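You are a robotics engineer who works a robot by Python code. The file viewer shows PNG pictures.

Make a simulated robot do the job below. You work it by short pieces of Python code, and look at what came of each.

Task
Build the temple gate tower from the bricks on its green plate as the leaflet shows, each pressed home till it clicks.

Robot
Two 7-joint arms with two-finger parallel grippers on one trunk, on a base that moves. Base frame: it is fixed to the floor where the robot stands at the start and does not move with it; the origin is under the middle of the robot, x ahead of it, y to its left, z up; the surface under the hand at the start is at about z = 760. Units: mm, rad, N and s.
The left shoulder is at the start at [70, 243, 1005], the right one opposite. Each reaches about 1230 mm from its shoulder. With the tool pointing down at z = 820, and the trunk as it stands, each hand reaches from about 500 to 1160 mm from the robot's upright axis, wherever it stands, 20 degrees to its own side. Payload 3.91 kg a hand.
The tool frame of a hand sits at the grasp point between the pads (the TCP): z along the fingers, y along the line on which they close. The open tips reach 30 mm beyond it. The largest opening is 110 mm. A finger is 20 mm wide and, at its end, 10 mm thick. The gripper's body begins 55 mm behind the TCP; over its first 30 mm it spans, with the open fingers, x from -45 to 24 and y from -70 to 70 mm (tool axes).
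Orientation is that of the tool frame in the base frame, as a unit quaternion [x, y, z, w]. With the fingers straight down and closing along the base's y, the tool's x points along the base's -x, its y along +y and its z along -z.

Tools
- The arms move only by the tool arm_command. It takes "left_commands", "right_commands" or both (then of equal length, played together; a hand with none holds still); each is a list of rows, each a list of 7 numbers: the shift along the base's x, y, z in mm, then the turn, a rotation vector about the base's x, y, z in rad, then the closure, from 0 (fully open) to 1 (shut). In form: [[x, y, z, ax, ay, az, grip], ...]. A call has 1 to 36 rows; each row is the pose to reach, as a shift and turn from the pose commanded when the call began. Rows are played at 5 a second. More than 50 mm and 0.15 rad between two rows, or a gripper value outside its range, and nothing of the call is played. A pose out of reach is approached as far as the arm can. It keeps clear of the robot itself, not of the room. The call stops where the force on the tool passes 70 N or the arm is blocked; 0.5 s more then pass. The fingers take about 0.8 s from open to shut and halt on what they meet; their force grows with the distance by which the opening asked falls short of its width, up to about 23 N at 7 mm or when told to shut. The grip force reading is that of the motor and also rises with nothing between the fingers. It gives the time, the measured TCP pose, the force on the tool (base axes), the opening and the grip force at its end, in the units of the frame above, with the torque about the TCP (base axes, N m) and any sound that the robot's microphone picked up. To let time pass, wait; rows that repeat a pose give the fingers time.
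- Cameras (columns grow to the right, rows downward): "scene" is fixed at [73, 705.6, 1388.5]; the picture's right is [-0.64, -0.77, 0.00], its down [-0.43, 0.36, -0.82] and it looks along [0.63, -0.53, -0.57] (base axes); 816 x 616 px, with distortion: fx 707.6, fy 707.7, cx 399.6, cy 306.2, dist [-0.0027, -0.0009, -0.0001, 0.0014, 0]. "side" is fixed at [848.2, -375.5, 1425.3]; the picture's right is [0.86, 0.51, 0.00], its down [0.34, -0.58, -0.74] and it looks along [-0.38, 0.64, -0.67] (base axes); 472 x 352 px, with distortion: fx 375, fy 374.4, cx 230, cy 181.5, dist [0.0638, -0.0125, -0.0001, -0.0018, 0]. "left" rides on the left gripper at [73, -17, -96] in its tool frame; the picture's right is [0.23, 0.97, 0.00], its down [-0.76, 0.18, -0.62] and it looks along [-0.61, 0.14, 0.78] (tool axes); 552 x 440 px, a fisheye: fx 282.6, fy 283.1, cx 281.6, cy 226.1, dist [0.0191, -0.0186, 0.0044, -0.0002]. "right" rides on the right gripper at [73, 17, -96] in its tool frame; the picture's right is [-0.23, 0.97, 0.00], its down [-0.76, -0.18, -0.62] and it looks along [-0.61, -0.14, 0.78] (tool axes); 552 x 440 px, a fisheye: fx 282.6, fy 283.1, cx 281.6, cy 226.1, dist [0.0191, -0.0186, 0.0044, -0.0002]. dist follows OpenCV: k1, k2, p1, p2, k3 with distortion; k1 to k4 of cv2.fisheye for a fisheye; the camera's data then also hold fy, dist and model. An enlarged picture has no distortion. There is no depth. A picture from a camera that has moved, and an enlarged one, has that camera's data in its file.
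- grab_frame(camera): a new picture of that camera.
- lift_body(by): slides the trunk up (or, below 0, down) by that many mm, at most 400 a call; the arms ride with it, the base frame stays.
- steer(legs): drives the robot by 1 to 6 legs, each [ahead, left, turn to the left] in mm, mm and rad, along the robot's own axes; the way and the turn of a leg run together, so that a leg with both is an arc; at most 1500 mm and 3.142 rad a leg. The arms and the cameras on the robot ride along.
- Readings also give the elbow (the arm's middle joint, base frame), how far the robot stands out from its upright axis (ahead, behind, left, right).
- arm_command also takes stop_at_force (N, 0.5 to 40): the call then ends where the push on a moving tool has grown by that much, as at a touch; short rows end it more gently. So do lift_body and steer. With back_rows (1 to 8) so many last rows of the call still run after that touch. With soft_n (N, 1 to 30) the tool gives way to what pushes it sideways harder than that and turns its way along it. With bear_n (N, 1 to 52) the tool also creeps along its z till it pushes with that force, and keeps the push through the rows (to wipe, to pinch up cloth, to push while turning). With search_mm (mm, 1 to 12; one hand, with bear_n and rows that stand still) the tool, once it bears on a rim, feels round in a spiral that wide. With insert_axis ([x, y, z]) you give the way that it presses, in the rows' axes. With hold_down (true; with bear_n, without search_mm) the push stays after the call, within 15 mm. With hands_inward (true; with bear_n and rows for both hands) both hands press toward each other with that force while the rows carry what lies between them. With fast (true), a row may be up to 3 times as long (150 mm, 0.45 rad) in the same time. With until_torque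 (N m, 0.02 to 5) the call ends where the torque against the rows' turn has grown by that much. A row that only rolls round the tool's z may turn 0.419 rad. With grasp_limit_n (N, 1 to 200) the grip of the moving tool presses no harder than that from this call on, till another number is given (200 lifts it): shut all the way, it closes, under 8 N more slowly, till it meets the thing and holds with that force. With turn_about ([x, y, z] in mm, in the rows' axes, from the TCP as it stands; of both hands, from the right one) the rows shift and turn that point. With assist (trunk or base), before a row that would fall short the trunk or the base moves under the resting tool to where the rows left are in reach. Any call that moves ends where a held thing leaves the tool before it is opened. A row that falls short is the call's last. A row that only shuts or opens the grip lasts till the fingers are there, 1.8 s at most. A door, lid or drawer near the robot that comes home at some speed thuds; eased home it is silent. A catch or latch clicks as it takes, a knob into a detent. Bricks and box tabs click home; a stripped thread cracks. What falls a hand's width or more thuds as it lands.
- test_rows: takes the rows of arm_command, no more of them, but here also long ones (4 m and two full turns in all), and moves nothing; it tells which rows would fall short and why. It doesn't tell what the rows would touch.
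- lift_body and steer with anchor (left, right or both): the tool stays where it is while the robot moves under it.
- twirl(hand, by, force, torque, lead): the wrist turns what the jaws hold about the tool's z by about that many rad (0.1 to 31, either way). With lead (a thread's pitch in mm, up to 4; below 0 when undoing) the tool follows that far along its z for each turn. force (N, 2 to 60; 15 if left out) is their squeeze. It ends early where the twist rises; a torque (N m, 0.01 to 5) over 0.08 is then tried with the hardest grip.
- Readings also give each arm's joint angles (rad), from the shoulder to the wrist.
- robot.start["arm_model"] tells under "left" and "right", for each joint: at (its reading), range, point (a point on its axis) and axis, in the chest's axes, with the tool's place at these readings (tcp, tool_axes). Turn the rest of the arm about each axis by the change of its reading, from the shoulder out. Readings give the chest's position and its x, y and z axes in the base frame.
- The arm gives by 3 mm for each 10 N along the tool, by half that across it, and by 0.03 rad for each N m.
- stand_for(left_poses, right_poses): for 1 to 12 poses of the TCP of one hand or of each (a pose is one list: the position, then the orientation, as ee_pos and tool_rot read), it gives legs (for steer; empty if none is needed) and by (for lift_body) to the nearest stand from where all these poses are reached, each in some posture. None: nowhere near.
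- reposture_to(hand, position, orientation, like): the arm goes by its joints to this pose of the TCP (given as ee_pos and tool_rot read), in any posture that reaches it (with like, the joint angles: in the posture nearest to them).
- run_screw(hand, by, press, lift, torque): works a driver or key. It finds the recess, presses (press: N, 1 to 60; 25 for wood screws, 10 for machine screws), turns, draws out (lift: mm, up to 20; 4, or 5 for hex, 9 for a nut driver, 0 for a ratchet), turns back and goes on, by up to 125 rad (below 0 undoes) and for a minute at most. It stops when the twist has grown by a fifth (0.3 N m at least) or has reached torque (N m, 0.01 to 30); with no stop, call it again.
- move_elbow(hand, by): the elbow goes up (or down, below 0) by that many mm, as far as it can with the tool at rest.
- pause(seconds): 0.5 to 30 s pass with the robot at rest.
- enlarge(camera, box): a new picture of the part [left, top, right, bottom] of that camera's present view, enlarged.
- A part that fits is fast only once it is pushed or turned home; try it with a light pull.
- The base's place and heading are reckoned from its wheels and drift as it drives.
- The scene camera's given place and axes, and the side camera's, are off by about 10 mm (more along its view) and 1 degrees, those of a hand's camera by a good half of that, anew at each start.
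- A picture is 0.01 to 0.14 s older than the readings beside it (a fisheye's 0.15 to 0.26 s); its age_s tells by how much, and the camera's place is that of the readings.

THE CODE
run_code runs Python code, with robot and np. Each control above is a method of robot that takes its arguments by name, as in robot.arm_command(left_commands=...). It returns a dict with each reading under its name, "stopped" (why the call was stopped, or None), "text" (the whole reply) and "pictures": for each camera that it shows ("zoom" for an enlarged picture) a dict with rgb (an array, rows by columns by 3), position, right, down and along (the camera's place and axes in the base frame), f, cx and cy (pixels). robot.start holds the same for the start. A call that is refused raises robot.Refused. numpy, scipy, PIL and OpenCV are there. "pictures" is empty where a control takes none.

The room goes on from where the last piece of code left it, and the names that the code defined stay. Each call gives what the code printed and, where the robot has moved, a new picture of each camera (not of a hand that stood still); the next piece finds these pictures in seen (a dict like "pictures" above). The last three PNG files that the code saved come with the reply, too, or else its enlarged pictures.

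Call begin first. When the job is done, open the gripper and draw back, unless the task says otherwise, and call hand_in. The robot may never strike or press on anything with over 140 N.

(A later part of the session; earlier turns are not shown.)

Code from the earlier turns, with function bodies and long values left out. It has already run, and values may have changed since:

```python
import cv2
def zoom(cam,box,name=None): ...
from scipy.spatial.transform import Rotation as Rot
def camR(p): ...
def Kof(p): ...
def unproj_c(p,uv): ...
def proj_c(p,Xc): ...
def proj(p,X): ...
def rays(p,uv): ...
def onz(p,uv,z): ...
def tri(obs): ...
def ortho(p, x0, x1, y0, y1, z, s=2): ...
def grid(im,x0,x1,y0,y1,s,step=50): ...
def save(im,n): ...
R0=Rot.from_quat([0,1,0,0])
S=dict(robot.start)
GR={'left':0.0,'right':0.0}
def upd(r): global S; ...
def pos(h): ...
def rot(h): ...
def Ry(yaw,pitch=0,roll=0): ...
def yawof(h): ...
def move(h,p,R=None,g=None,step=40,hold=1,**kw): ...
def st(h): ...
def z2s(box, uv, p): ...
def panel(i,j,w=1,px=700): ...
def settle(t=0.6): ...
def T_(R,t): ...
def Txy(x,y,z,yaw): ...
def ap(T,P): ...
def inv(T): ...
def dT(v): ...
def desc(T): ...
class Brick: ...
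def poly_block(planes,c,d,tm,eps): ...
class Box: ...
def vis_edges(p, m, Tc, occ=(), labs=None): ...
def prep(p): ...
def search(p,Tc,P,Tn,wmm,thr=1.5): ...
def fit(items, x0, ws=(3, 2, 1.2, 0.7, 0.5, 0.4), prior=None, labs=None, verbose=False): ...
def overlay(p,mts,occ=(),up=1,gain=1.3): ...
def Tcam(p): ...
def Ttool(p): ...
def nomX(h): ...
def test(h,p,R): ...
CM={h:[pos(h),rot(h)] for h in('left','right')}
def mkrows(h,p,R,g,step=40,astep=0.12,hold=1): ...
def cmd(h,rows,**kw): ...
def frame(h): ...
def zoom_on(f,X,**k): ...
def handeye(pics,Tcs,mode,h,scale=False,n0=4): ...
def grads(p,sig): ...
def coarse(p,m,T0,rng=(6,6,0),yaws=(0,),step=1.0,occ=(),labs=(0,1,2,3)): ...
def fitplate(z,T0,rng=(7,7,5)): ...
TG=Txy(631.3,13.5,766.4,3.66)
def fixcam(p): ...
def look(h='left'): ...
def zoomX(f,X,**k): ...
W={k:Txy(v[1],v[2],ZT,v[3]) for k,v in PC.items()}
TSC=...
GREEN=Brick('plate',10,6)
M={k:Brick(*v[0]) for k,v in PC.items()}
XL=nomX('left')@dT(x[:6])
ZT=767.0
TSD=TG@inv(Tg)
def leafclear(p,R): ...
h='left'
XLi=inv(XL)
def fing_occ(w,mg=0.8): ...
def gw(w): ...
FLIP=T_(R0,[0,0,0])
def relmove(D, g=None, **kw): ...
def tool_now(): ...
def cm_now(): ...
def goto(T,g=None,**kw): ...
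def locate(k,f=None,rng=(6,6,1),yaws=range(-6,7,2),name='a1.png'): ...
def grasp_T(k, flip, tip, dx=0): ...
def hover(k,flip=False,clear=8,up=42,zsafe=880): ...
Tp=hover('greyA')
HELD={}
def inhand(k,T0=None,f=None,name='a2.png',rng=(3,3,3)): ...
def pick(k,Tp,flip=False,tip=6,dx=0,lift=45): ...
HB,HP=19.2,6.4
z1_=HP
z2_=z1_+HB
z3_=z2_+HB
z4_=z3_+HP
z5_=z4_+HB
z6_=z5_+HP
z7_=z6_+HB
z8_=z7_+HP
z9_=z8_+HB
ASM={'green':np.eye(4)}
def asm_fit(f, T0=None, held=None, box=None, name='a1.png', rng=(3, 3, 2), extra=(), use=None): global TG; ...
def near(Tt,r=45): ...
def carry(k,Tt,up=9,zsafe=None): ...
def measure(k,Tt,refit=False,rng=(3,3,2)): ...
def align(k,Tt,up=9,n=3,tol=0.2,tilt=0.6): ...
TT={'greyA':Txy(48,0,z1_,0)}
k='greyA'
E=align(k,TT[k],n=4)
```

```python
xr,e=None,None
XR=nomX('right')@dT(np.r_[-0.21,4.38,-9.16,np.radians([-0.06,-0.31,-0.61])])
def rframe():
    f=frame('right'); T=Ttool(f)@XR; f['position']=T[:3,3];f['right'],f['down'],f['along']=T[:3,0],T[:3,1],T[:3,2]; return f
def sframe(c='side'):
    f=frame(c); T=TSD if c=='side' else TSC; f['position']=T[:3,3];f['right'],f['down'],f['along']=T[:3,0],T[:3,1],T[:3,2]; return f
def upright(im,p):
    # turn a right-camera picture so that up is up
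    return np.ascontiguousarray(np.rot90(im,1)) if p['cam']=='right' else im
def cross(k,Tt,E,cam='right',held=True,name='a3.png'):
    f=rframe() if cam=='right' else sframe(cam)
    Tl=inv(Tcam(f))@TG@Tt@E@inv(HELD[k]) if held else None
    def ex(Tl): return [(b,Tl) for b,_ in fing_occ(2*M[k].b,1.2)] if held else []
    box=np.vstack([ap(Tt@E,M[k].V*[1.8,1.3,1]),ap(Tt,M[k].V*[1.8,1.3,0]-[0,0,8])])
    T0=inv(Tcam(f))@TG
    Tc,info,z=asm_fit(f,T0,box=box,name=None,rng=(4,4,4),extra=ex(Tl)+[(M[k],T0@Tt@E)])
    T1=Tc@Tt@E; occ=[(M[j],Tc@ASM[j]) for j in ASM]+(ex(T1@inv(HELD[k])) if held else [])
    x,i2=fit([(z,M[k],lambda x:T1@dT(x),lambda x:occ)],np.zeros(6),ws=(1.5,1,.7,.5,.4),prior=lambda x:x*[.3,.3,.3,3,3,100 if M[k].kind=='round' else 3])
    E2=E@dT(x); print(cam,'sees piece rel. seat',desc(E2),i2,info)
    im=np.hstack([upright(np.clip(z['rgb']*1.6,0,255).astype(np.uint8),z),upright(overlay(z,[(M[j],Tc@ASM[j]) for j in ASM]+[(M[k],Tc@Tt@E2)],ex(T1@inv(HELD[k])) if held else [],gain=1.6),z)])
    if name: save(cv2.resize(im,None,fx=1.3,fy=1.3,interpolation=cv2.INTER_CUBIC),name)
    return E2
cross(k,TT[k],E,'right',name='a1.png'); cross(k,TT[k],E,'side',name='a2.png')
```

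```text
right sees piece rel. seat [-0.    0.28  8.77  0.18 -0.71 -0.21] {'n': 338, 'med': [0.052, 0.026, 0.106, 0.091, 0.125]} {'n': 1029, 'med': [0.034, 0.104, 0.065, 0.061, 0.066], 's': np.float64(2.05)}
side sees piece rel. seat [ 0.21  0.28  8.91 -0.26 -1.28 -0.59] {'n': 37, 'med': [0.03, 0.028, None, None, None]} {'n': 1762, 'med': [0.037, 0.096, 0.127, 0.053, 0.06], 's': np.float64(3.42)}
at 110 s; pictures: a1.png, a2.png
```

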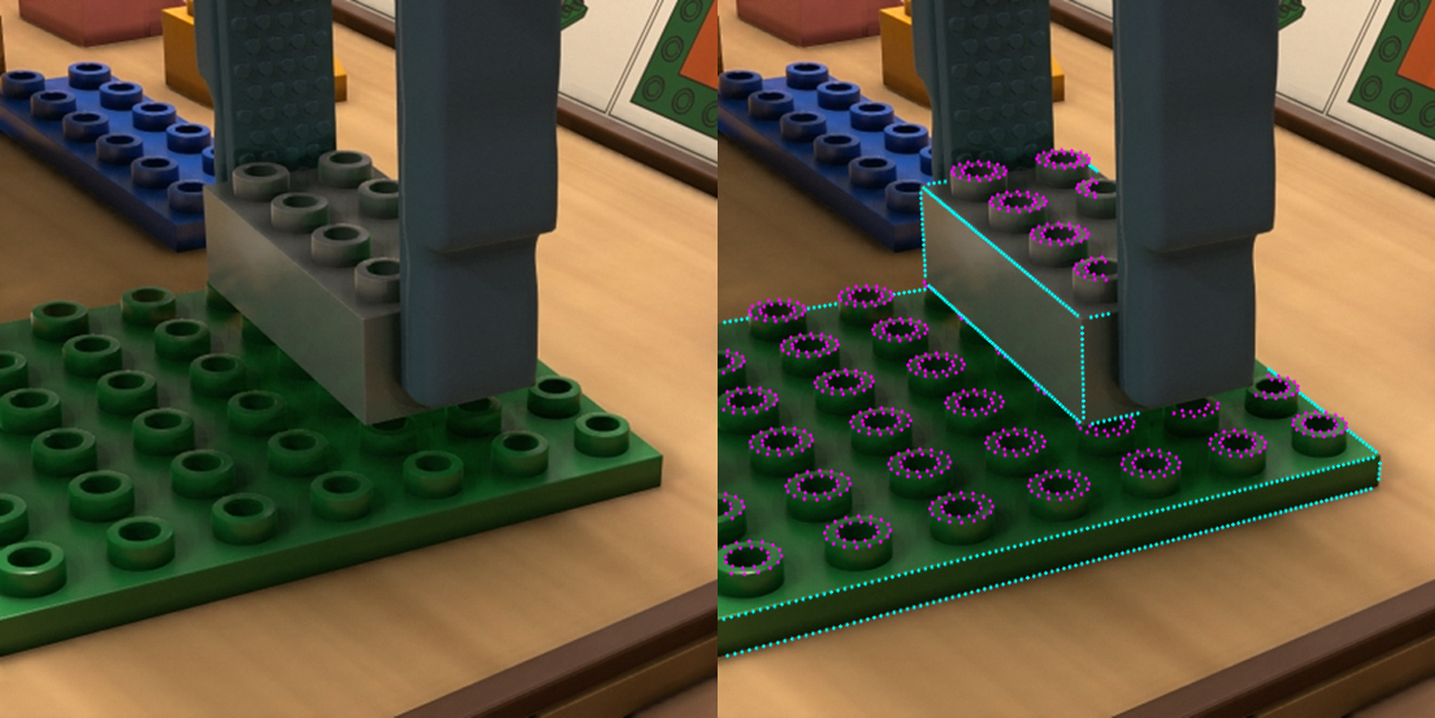

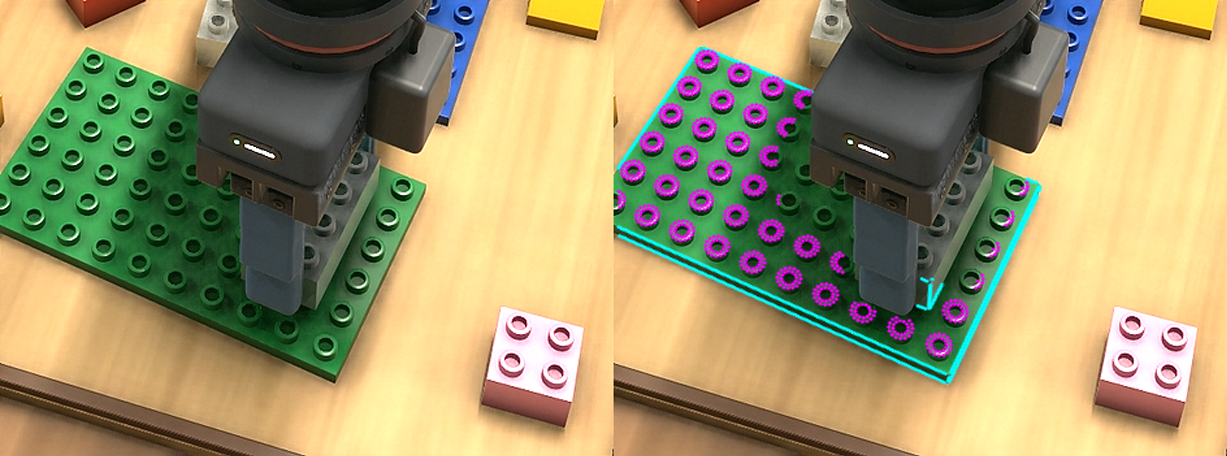

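```python
relmove(HELD[k]@T_(Rot.from_euler('y',0.8,degrees=True),[0,-0.2,0])@inv(HELD[k]))
def dz(d,n=None,hold=2,**kw):
    n=n or max(1,int(np.ceil(abs(d)/1.5)))
    r=cmd(h,[[0,0,d*(i+1)/n,0,0,0,GR[h]] for i in range(n)]+[[0,0,d,0,0,0,GR[h]]]*hold,**kw); return r
def cmd(h,rows,**kw):
    r=robot.arm_command(**{h+'_commands':[[float(x) for x in q] for q in rows]},**kw); upd(r); GR[h]=rows[-1][6]
    CM[h]=[CM[h][0]+np.array(rows[-1][:3]),Rot.from_rotvec(rows[-1][3:6])*CM[h][1]]
    dev=CM[h][0]-pos(h); dev[2]+=0.3*S[h+'_force'][2]
    if r['stopped']: print('STOPPED:',r['stopped'])
    if r['stopped'] or np.linalg.norm(dev)>6 or 'bear_n' in kw:
        if not r['stopped'] and 'bear_n' not in kw: print('deviation',dev)
        CM[h]=[pos(h)-[0,0,0.3*S[h+'_force'][2]],rot(h)]
    known=('time','left_','right_','left joints','right joints','trunk travel','robot x','stands out','chest ','stopped in')
    for l in r['text'].split('\n'):
        if not l.startswith(known): print('>>',l)
    return r
dz(-3.5)
for i in range(8):
    r=dz(-1); print(i,'cmd z %.1f'%CM[h][0][2],pos(h),S['left_force'],S['left_torque'])
    if S['left_force'][2]>8: break
Tg,E=measure(k,TT[k],refit=True); cross(k,TT[k],E)
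```

```text
0 cmd z 813.8 [679.6  16.1 813.4] [-1.1, 0.0, -1.1] [0.0, -0.02, -0.04]
1 cmd z 812.8 [679.2  15.8 813.4] [-0.1, 1.0, 1.1] [-0.01, 0.03, -0.01]
2 cmd z 811.8 [679.3  15.8 813.3] [-0.8, 1.5, 4.0] [0.05, 0.07, 0.01]
3 cmd z 810.8 [679.3  15.8 813.3] [-0.7, 0.7, 3.9] [0.04, 0.01, -0.01]
4 cmd z 809.8 [679.3  15.8 813.1] [-0.8, 1.4, 5.7] [0.08, 0.04, -0.01]
5 cmd z 808.8 [679.3  15.8 813. ] [-1.1, 1.8, 7.7] [0.09, 0.06, 0.03]
6 cmd z 807.8 [679.3  15.8 813. ] [-1.4, 0.9, 10.6] [0.09, 0.07, 0.03]
in hand greyA [ -0.51   0.13 -36.57   0.03   1.17   0.12] {'n': 501, 'med': [0.043, 0.015, 0.192, 0.168, 0.196]} w 62.6
piece rel. seat [-0.11 -0.03  3.44  0.14  0.66  0.02] {'n': 1081, 'med': [0.039, None, 0.088, 0.09, 0.182], 's': np.float64(2.02), 'TG': array([631.37,  12.71, 766.53,   3.66,  -0.07,  -0.03])}
right sees piece rel. seat [-0.04 -0.15  3.18  0.21  0.09 -0.08] {'n': 342, 'med': [0.075, 0.04, 0.118, 0.093, 0.167]} {'n': 993, 'med': [0.03, 0.096, 0.068, 0.061, 0.075], 's': np.float64(1.99)}
at 117 s; pictures: scene, left, side, a2.png, a1.png, a3.png
```

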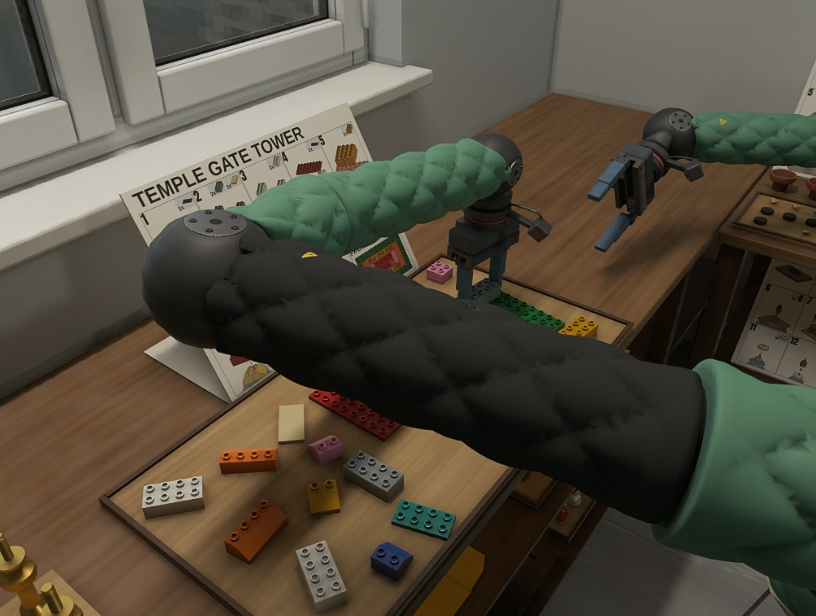

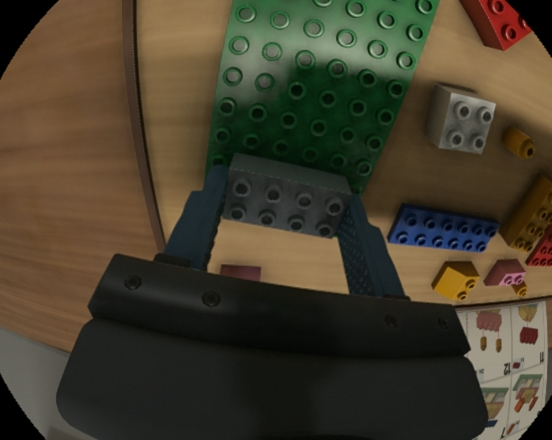

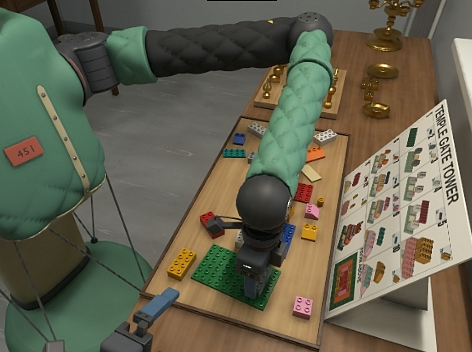

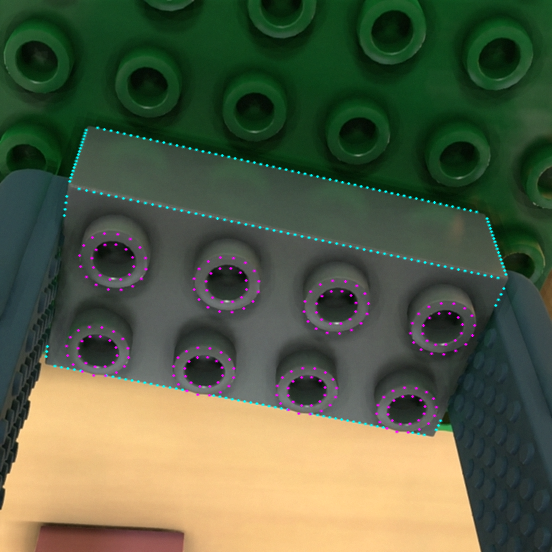

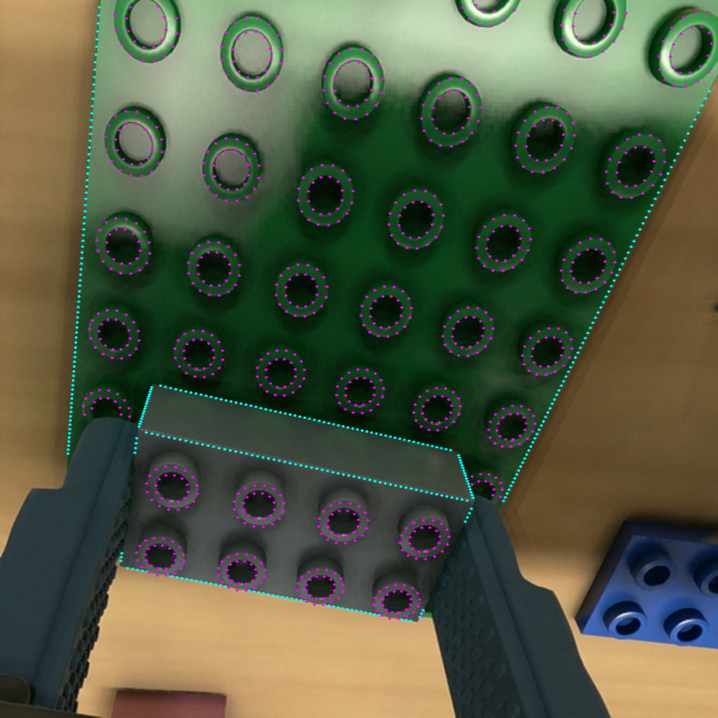

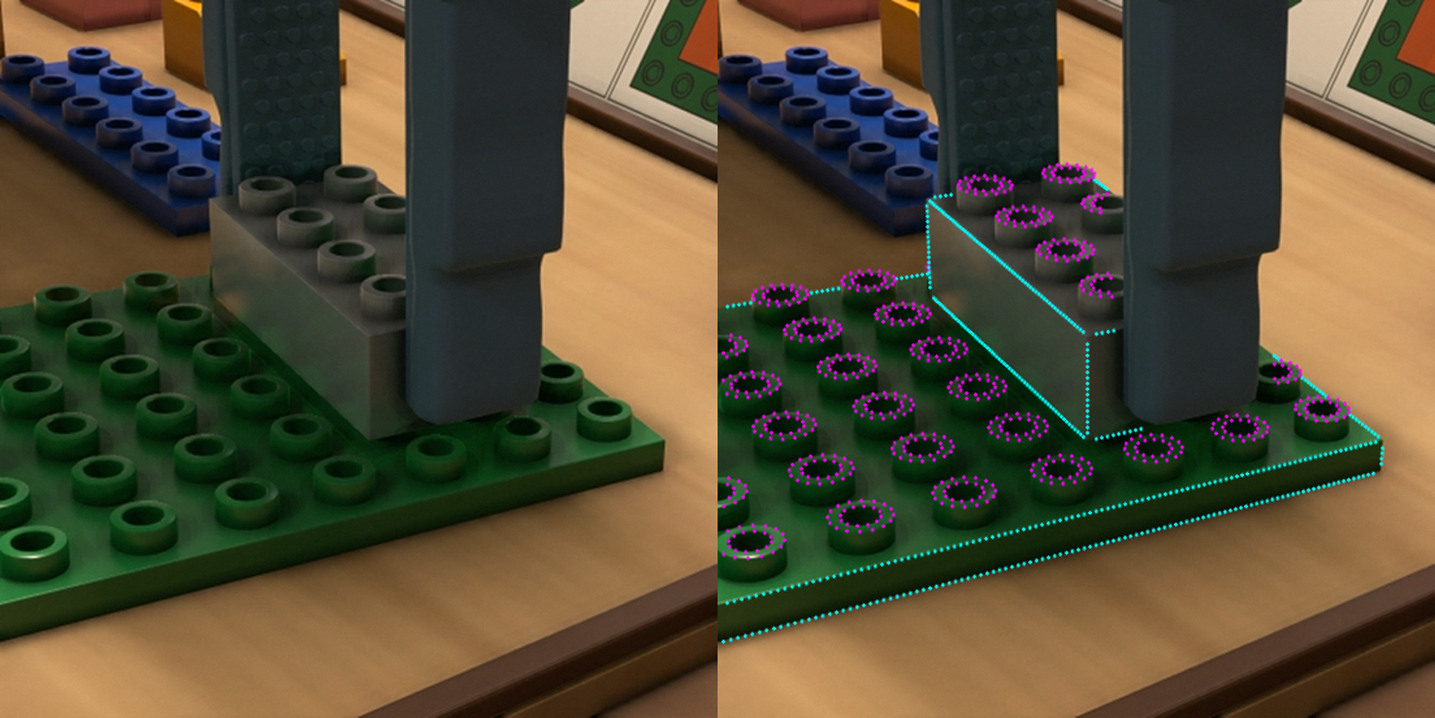

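```python
for i in range(12):
    r=dz(-1.5); print(i,'cmd z %.1f'%CM[h][0][2],pos(h),S['left_force'],S['left_torque'],S['left_grip_width'])
    if 'click' in r['text'] or S['left_force'][2]>36: break
print(r['text'][-300:]); print(r.keys())
Tg,E=measure(k,TT[k],refit=True); cross(k,TT[k],E)
```

```text
0 cmd z 806.3 [679.3  15.7 812.9] [-1.3, 2.0, 13.4] [0.05, 0.04, 0.01] 62.6
1 cmd z 804.8 [679.7  17.2 812.2] [-1.8, 1.0, 17.5] [0.07, 0.1, -0.01] 62.6
2 cmd z 803.3 [679.7  17.2 811.9] [-2.7, 2.2, 19.7] [0.08, 0.08, -0.06] 62.6
3 cmd z 801.8 [679.4  16.3 809.4] [-3.3, 2.8, 18.0] [0.1, 0.09, -0.03] 62.6
>> heard: click
4 cmd z 800.3 [679.4  16.3 809.4] [-0.1, 1.2, 22.2] [0.12, 0.11, -0.01] 62.6
 turn about the tool's z of: [4.363, -1.571]
trunk travel left (down, up): [-451.0, 489.0]
robot x, y, heading: [3.1, 0.7, 0.006]
stands out: [728.0, 270.0, 578.0, 827.0]
chest position: [7.8, -2.3, 1006.6]
chest axes: [[1.0, 0.0, -0.0071], [0.0001, 1.0, 0.0023], [0.0071, -0.0023, 1.0]]
heard: click
dict_keys(['stopped', 'text', 'time', 'left_ee_pos', 'left_tool_rot', 'left_force', 'left_mean force', 'left_torque', 'left_grip_width', 'left_grip_force', 'left_joint angles', 'left_elbow', 'right_ee_pos', 'right_tool_rot', 'right_force', 'right_mean force', 'right_torque', 'right_grip_width', 'right_grip_force', 'right_joint angles', 'right_elbow', "left joints allow a turn about the tool's z of", 'trunk travel left (down, up)', 'robot x, y, heading', 'stands out', 'chest position', 'chest axes', 'heard', 'pictures'])
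in hand greyA [ -0.46   0.13 -36.35   0.04   0.85   0.15] {'n': 503, 'med': [0.052, 0.058, 0.236, 0.191, 0.21]} w 62.6
piece rel. seat [-0.05 -0.04  0.66  0.16  0.27  0.03] {'n': 1091, 'med': [0.037, None, 0.092, 0.081, 0.179], 's': np.float64(1.97), 'TG': array([631.53,  13.31, 765.8 ,   3.66,  -0.11,  -0.01])}
right sees piece rel. seat [ 0.06 -0.08  0.16  0.18 -0.24 -0.03] {'n': 345, 'med': [0.103, 0.041, 0.102, 0.087, 0.137]} {'n': 976, 'med': [0.04, 0.095, 0.06, 0.062, 0.062], 's': np.float64(2.04)}
at 121 s; pictures: scene, left, side, a2.png, a1.png, a3.png
```

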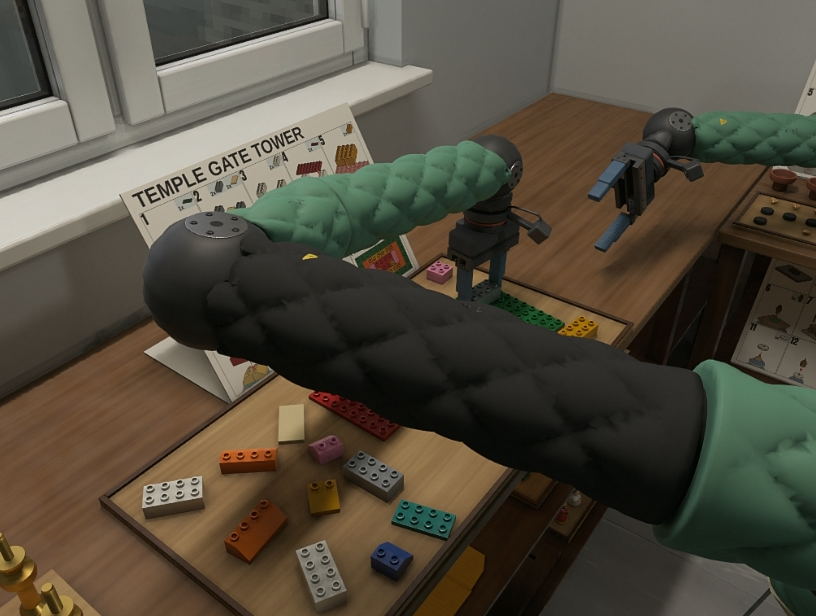

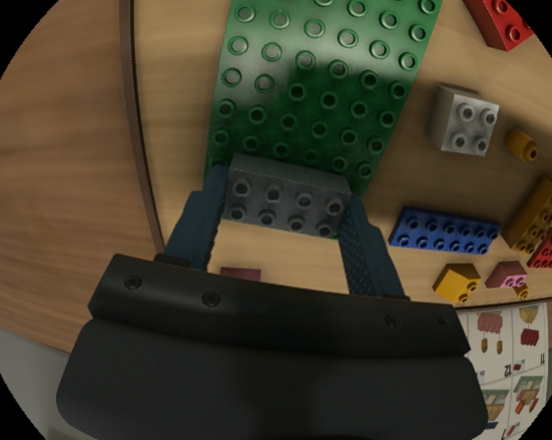

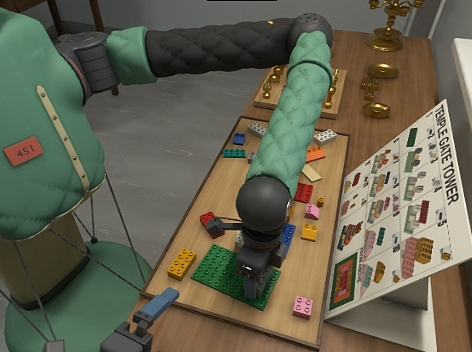

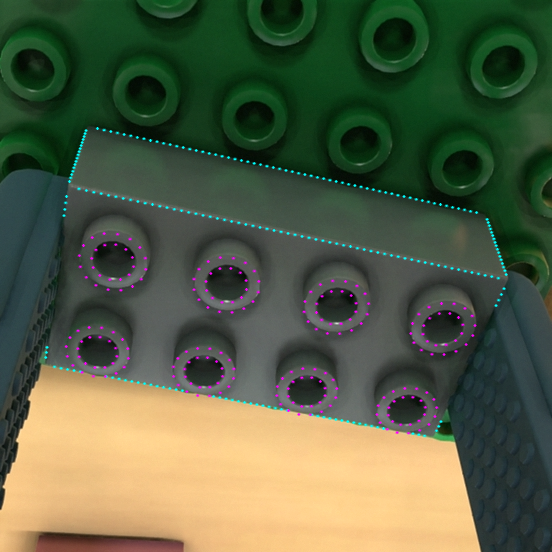

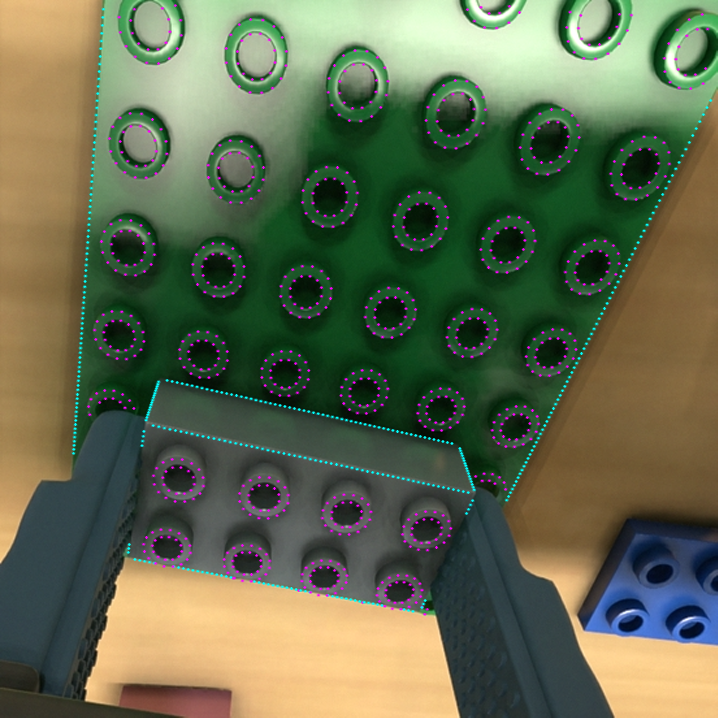

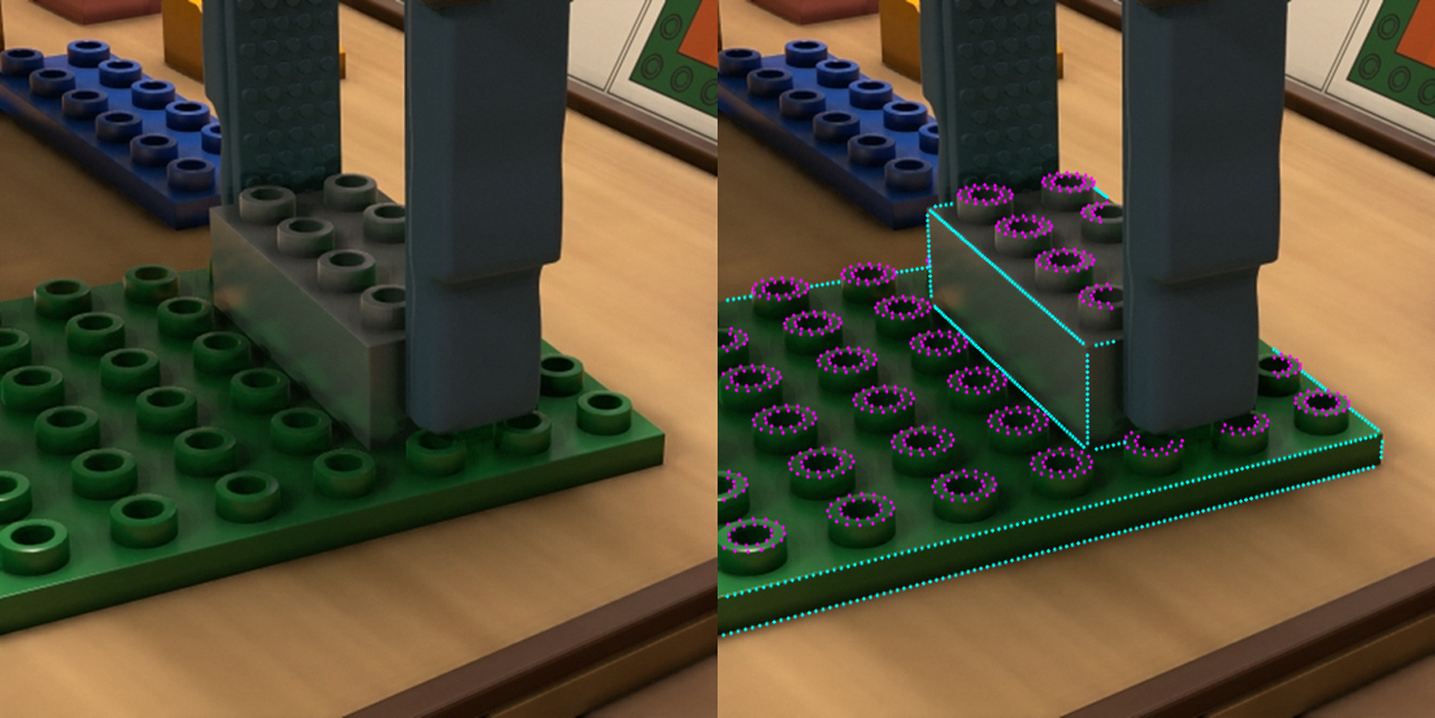

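```python
def release(k,Tt,up=45,side=4,add=True):
    F=S[h+'_force'][2]
    if F>5: dz(0.38*(F-3),n=2,hold=1)
    g=gw(2*M[k].b+2*side); cmd(h,[[0,0,0,0,0,0,g]]*4)
    move(h,CM[h][0]+[0,0,M[k].h+6],None,step=8,hold=0); move(h,CM[h][0]+[0,0,max(1,up-M[k].h-6)],None,step=20)
    if add: ASM[k]=Tt
def check(k,name='a3.png'):
    Tt=ASM.pop(k)
    try: E2=cross(k,Tt,np.eye(4),'right',held=False,name=name)
    finally: ASM[k]=Tt
    return E2
release(k,TT[k]); f=look(); check(k)
Tc,info,zA=asm_fit(f,box=ap(TT[k],M[k].V*[2.2,1.2,1])); print(info)
```

```text
right sees piece rel. seat [ 0.25  0.29 -0.03  0.13 -0.86 -0.03] {'n': 533, 'med': [0.058, 0.065, 0.111, 0.16, 0.087]} {'n': 1019, 'med': [0.032, 0.102, 0.062, 0.065, 0.069], 's': np.float64(2.19)}
{'n': 1415, 'med': [0.063, 0.132, 0.071, 0.046, 0.285], 's': np.float64(1.9), 'TG': array([631.29,  14.94, 765.94,   3.69,  -0.15,   0.07])}
at 125 s; pictures: scene, left, side, a3.png, a1.png
```

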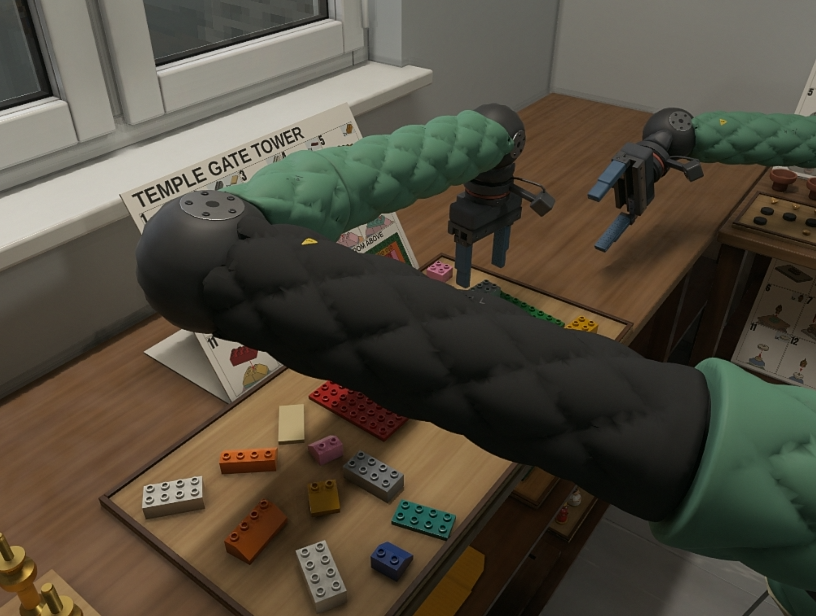

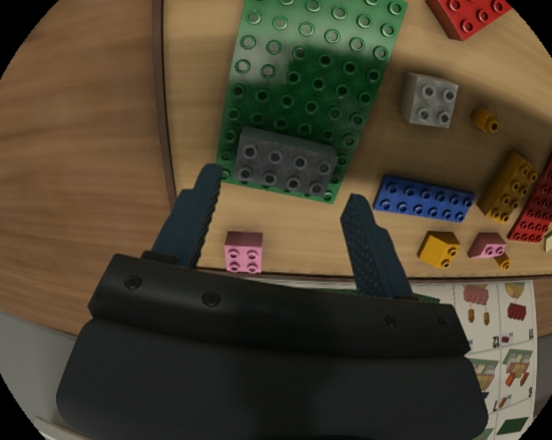

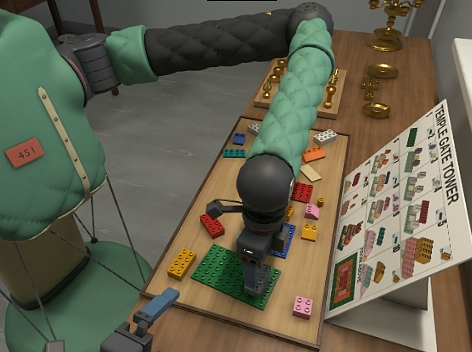

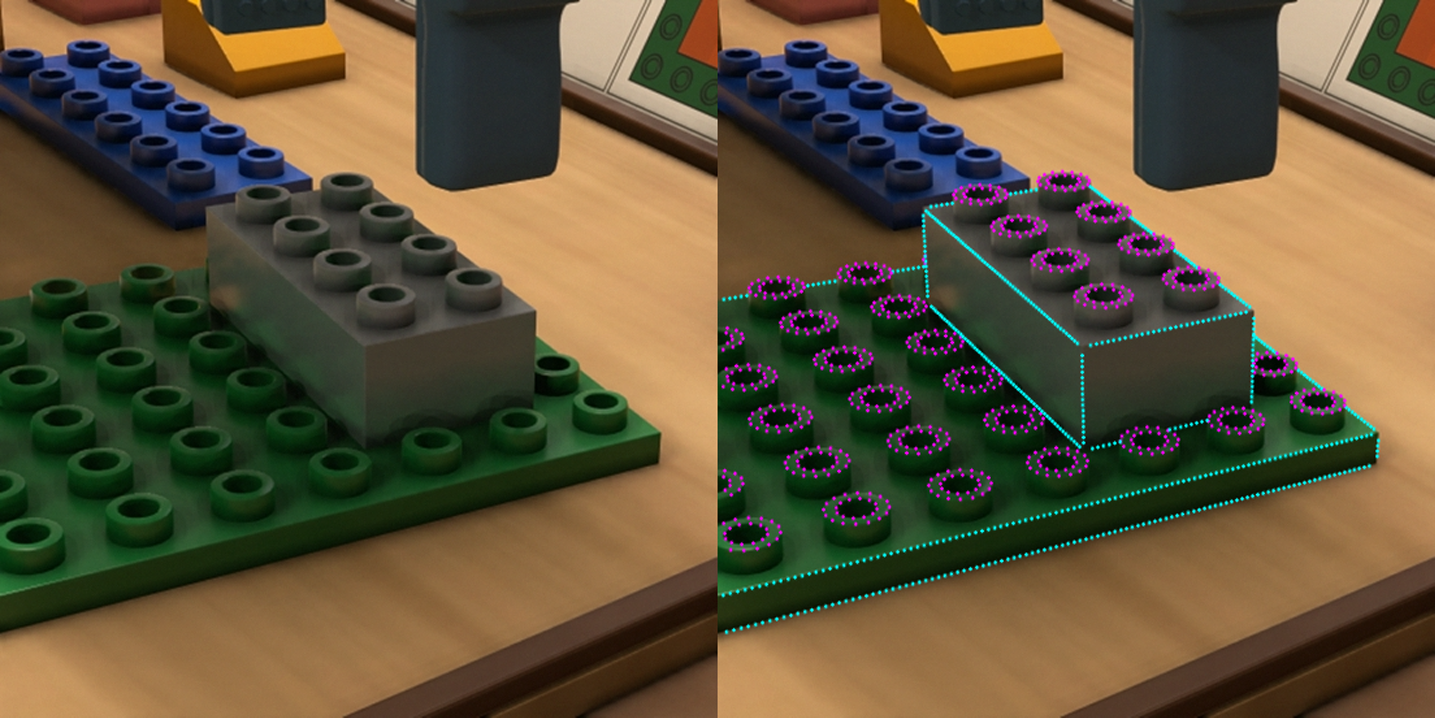

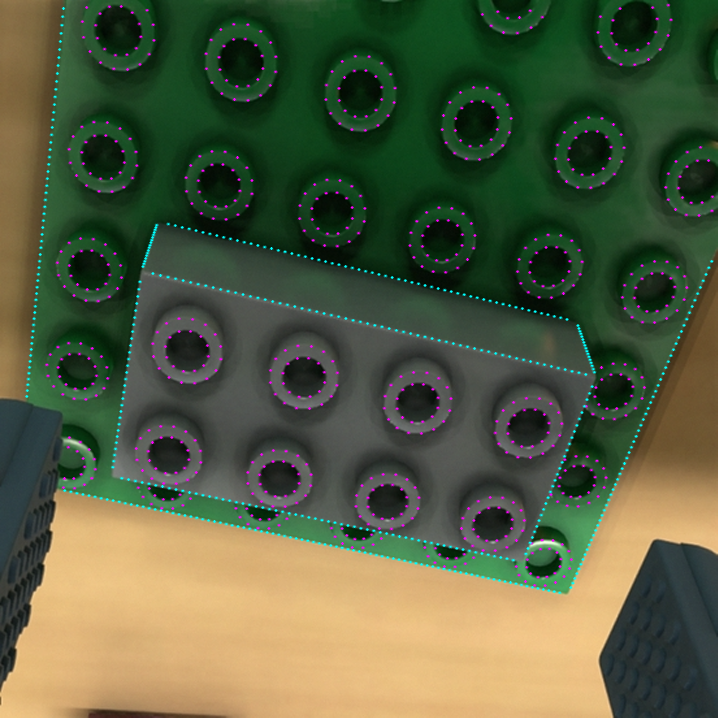

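```python
move(h,[*CM[h][0][:2],890],None,g=0,hold=0)
move(h,(600,300,900),Ry(10)); f=look()
for k in('redP','yelA','tile','pinkS2'): locate(k,f,rng=(7,7,1),name=None)
move(h,(680,200,900),Ry(10)); f=look()
for k in('blue','yS1','pinkS1','r1'): locate(k,f,rng=(7,7,1),name=None)
move(h,(560,70,900),Ry(0)); f=look()
for k in('yelB','red','r2','spareW'): locate(k,f,rng=(8,8,1),name=None)
test(h,(470,420,900),0)
move(h,(540,420,900),Ry(0)); move(h,(470,420,900),Ry(0)); f=look()
for k in('greyB','teal','whiteB','yS2','spareB','orB'): locate(k,f,rng=(9,9,1),yaws=range(-12,13,2),name=None)
save(overlay(f,[(M[k],inv(Tcam(f))@W[k]) for k in('greyB','teal','whiteB','yS2','spareB','orB')],up=2.5),'a1.png')
```

```text
redP [616.79 300.98 767.1   11.58   0.05   0.1 ] {'n': 1583, 'med': [0.108, 0.188, 0.097, 0.082, 0.094]} score 1.88
yelA [634.64 219.01 766.67  91.38  -0.17  -0.07] {'n': 520, 'med': [0.031, 0.131, 0.067, 0.071, 0.175]} score 2.20
tile [645.34 389.24 767.34  56.26  -0.09  -0.01] {'n': 262, 'med': [0.012, 0.033, None, None, None]} score 3.17
pinkS2 [580.88 383.56 767.12  -7.32   0.08   0.07] {'n': 314, 'med': [0.034, 0.068, 0.092, 0.066, 0.209]} score 2.02
blue [679.26 146.68 766.35  99.48   0.01   0.05] {'n': 767, 'med': [0.056, 0.386, 0.095, 0.095, 0.2]} score 2.34
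yS1 [721.61 189.95 765.94 -76.16  -0.     0.01] {'n': 272, 'med': [0.04, 0.125, 0.044, 0.09, 0.065]} score 2.15
pinkS1 [703.59 254.13 766.41  15.32  -0.09   0.  ] {'n': 310, 'med': [0.021, 0.121, 0.075, 0.023, 0.143]} score 2.27
r1 [708.85 293.51 766.76  -0.    -0.     0.04] {'n': 156, 'med': [0.096, 0.162, 0.068, 0.024, 0.057]} score 1.92
yelB [524.65 -23.67 767.14   4.92   0.05   0.01] {'n': 448, 'med': [0.017, 0.022, 0.169, 0.213, 0.327]} score 1.23
red [520.08  97.1  767.27 -29.06  -0.02  -0.01] {'n': 552, 'med': [0.087, 0.025, 0.087, 0.093, 0.185]} score 1.53
r2 [594.39 148.87 767.02  -0.    -0.02   0.02] {'n': 160, 'med': [0.094, 0.088, 0.074, 0.091, 0.101]} score 1.79
spareW [603.44  95.5  767.63  17.19  -0.08  -0.03] {'n': 324, 'med': [0.036, 0.065, 0.054, 0.053, 0.195]} score 2.63
(470, 420, 900) every row is in reach
greyB [505.52 369.43 765.21 103.46  -0.15  -0.08] {'n': 607, 'med': [0.023, 0.089, 0.073, 0.054, 0.189]} score 2.33
teal [426.32 363.16 764.71  29.13  -0.01   0.08] {'n': 511, 'med': [0.098, 0.072, 0.091, 0.096, 0.206]} score 1.63
whiteB [438.   490.02 765.59  73.47  -0.14  -0.01] {'n': 546, 'med': [0.018, 0.096, 0.064, 0.046, 0.197]} score 2.80
yS2 [516.27 431.1  765.69 151.63   0.01  -0.  ] {'n': 304, 'med': [0.023, 0.055, 0.066, 0.076, 0.133]} score 2.38
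spareB [408.29 422.76 765.9  -72.78  -0.06   0.08] {'n': 295, 'med': [0.077, 0.056, 0.076, 0.089, 0.125]} score 2.01
orB [ 526.72  510.29  765.6  -160.29    0.05    0.08] {'n': 378, 'med': [0.023, 0.443, 0.061, 0.043, 0.057]} score 2.14
at 139 s; pictures: scene, left, side, a1.png
```

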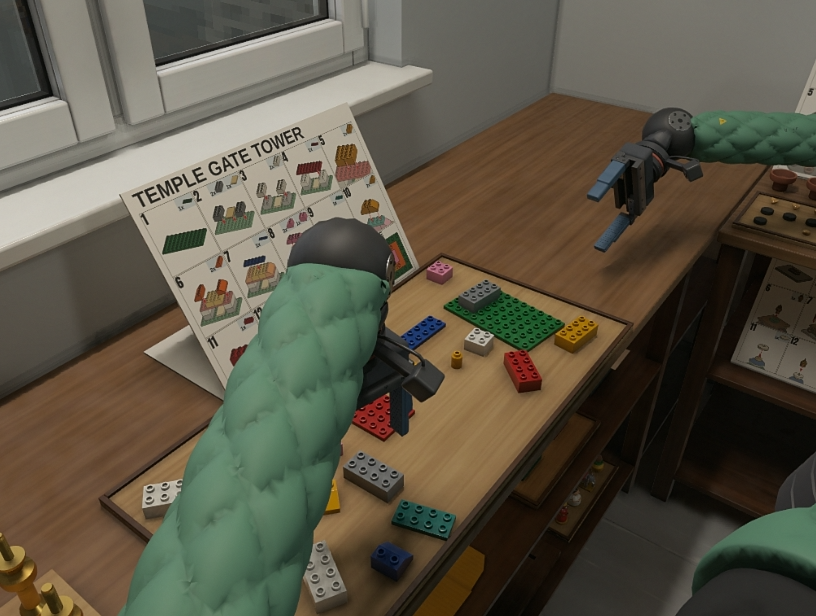

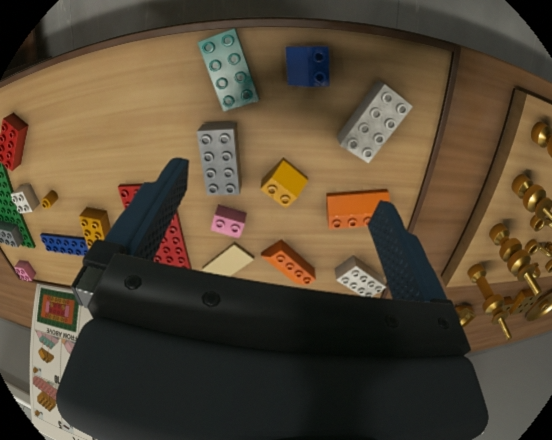

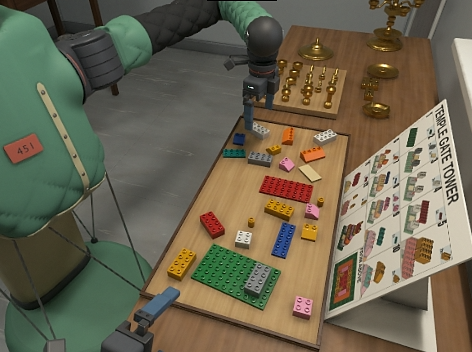

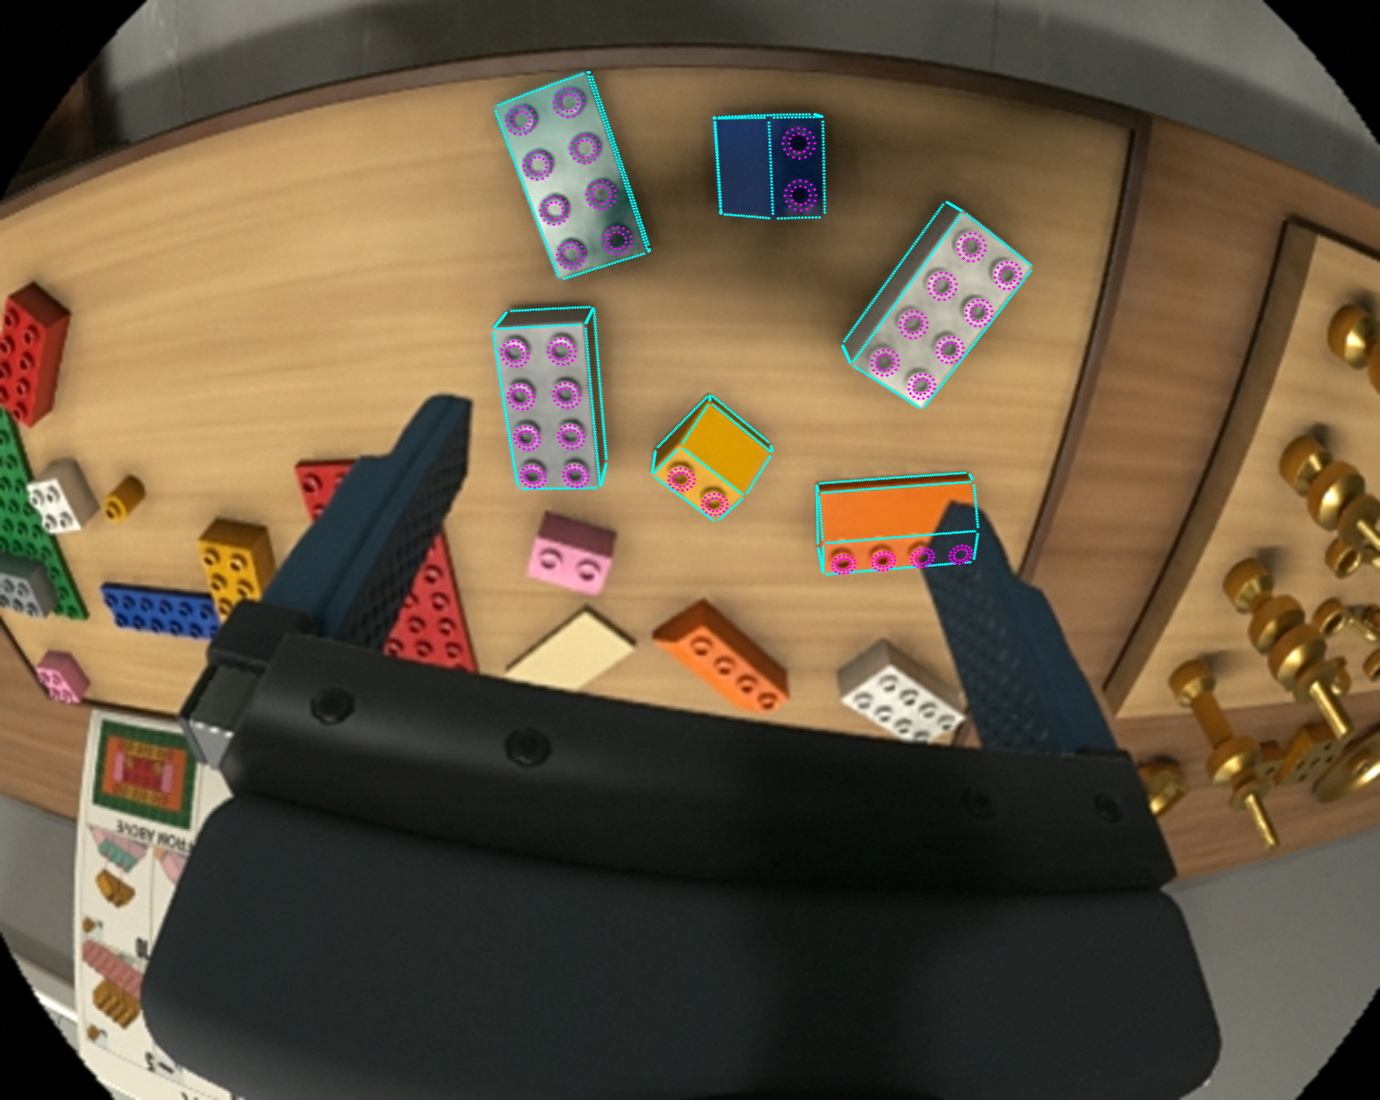

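```python
W['orA']=Txy(623.5,461,ZT,-36.3); W['whiteA']=Txy(625.5,555.7,ZT,-27.2); W['pinkB']=Txy(779,9,ZT,14)
def rect(T,x0,x1,y0,y1,n=24):
    t=np.linspace(0,1,n)[:,None];c=np.array([[x0,y0,0],[x1,y0,0],[x1,y1,0],[x0,y1,0]],float)
    return ap(T,np.vstack([c[i]+(c[(i+1)%4]-c[i])*t for i in range(4)]))
def gwid(k,ang): return 2*M[k].b if ang%180==0 else 2*M[k].a
def clearance(k,ang,side=4,dx=0):
    w=gwid(k,ang)/2; out=[]
    for s in(-1,1):
        P=rect(W[k]@Txy(0,0,0,ang),dx-10,dx+10,s*w,s*(w+side+10)); best=(99,'')
        for j in list(W)+['green']:
            if j==k or (j in ASM and j!='green'): continue
            Q=ap(inv(TG if j=='green' else W[j]),P); d=np.abs(Q[:,:2])-[M[j].a,M[j].b]
            d=(np.linalg.norm(np.maximum(d,0),axis=1)+np.minimum(d.max(1),0)).min()
            if d<best[0]: best=(round(float(d),1),j)
        out.append(best)
    return out
for k in W:
    if k not in ASM: print(k,desc(W[k])[:4],'0:',clearance(k,0),'90:',clearance(k,90))
for yw in(103.5,-76.5,13.5): test(h,(505,369,803),yw)
```

```text
greyB [505.52 369.43 765.21 103.46] 0: [(11.0, 'pinkS2'), (-1.5, 'teal')] 90: [(14.8, 'yS2'), (35.0, 'redP')]
tile [645.34 389.24 767.34  56.26] 0: [(11.8, 'redP'), (5.1, 'orA')] 90: [(33.0, 'orA'), (21.0, 'redP')]
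whiteA [625.5 555.7 767.  -27.2] 0: [(21.7, 'orA'), (85.7, 'orA')] 90: [(41.3, 'orA'), (62.4, 'orA')]
whiteB [438.   490.02 765.59  73.47] 0: [(31.8, 'orB'), (49.0, 'spareB')] 90: [(49.0, 'orB'), (21.4, 'spareB')]
redP [616.79 300.98 767.1   11.58] 0: [(19.9, 'yelA'), (22.4, 'pinkS2')] 90: [(8.3, 'r1'), (64.1, 'yelA')]
yelA [634.64 219.01 766.67  91.38] 0: [(13.3, 'pinkS1'), (34.2, 'redP')] 90: [(21.1, 'redP'), (10.6, 'blue')]
yelB [524.65 -23.67 767.14   4.92] 0: [(24.1, 'green'), (19.9, 'green')] 90: [(-0.7, 'green'), (44.7, 'green')]
orA [623.5 461.  767.  -36.3] 0: [(17.7, 'tile'), (24.1, 'whiteA')] 90: [(20.5, 'tile'), (38.8, 'whiteA')]
orB [ 526.72  510.29  765.6  -160.29] 0: [(52.9, 'whiteB'), (20.9, 'yS2')] 90: [(25.7, 'whiteB'), (44.7, 'whiteA')]
blue [679.26 146.68 766.35  99.48] 0: [(10.0, 'yS1'), (41.3, 'spareW')] 90: [(-2.7, 'yelA'), (18.2, 'green')]
pinkS1 [703.59 254.13 766.41  15.32] 0: [(20.9, 'yS1'), (0.3, 'r1')] 90: [(17.1, 'r1'), (11.5, 'yelA')]
pinkS2 [580.88 383.56 767.12  -7.32] 0: [(25.0, 'redP'), (17.9, 'tile')] 90: [(2.6, 'tile'), (13.5, 'greyB')]
pinkB [779.   9. 767.  14.] 0: [(60.3, 'green'), (52.1, 'green')] 90: [(81.0, 'green'), (36.3, 'green')]
teal [426.32 363.16 764.71  29.13] 0: [(29.1, 'greyB'), (15.4, 'spareB')] 90: [(0.0, 'greyB'), (46.8, 'spareB')]
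yS1 [721.61 189.95 765.94 -76.16] 0: [(2.8, 'blue'), (41.3, 'pinkS1')] 90: [(24.4, 'blue'), (21.0, 'pinkS1')]
yS2 [516.27 431.1  765.69 151.63] 0: [(13.2, 'orB'), (12.9, 'greyB')] 90: [(31.8, 'orB'), (16.8, 'greyB')]
red [520.08  97.1  767.27 -29.06] 0: [(34.3, 'green'), (42.4, 'spareW')] 90: [(8.3, 'green'), (76.7, 'green')]
r1 [708.85 293.51 766.76  -0.  ] 0: [(-1.3, 'pinkS1'), (16.7, 'redP')] 90: [(10.3, 'pinkS1'), (1.7, 'redP')]
r2 [594.39 148.87 767.02  -0.  ] 0: [(14.2, 'spareW'), (31.9, 'yelA')] 90: [(23.7, 'spareW'), (30.7, 'spareW')]
spareW [603.44  95.5  767.63  17.19] 0: [(3.2, 'green'), (14.5, 'r2')] 90: [(28.4, 'green'), (16.7, 'red')]
spareB [408.29 422.76 765.9  -72.78] 0: [(38.6, 'teal'), (30.3, 'teal')] 90: [(14.0, 'teal'), (26.9, 'whiteB')]
(505, 369, 803) every row is in reach
(505, 369, 803) every row is in reach
(505, 369, 803) every row is in reach
at 139 s; pictures: scene, side
```

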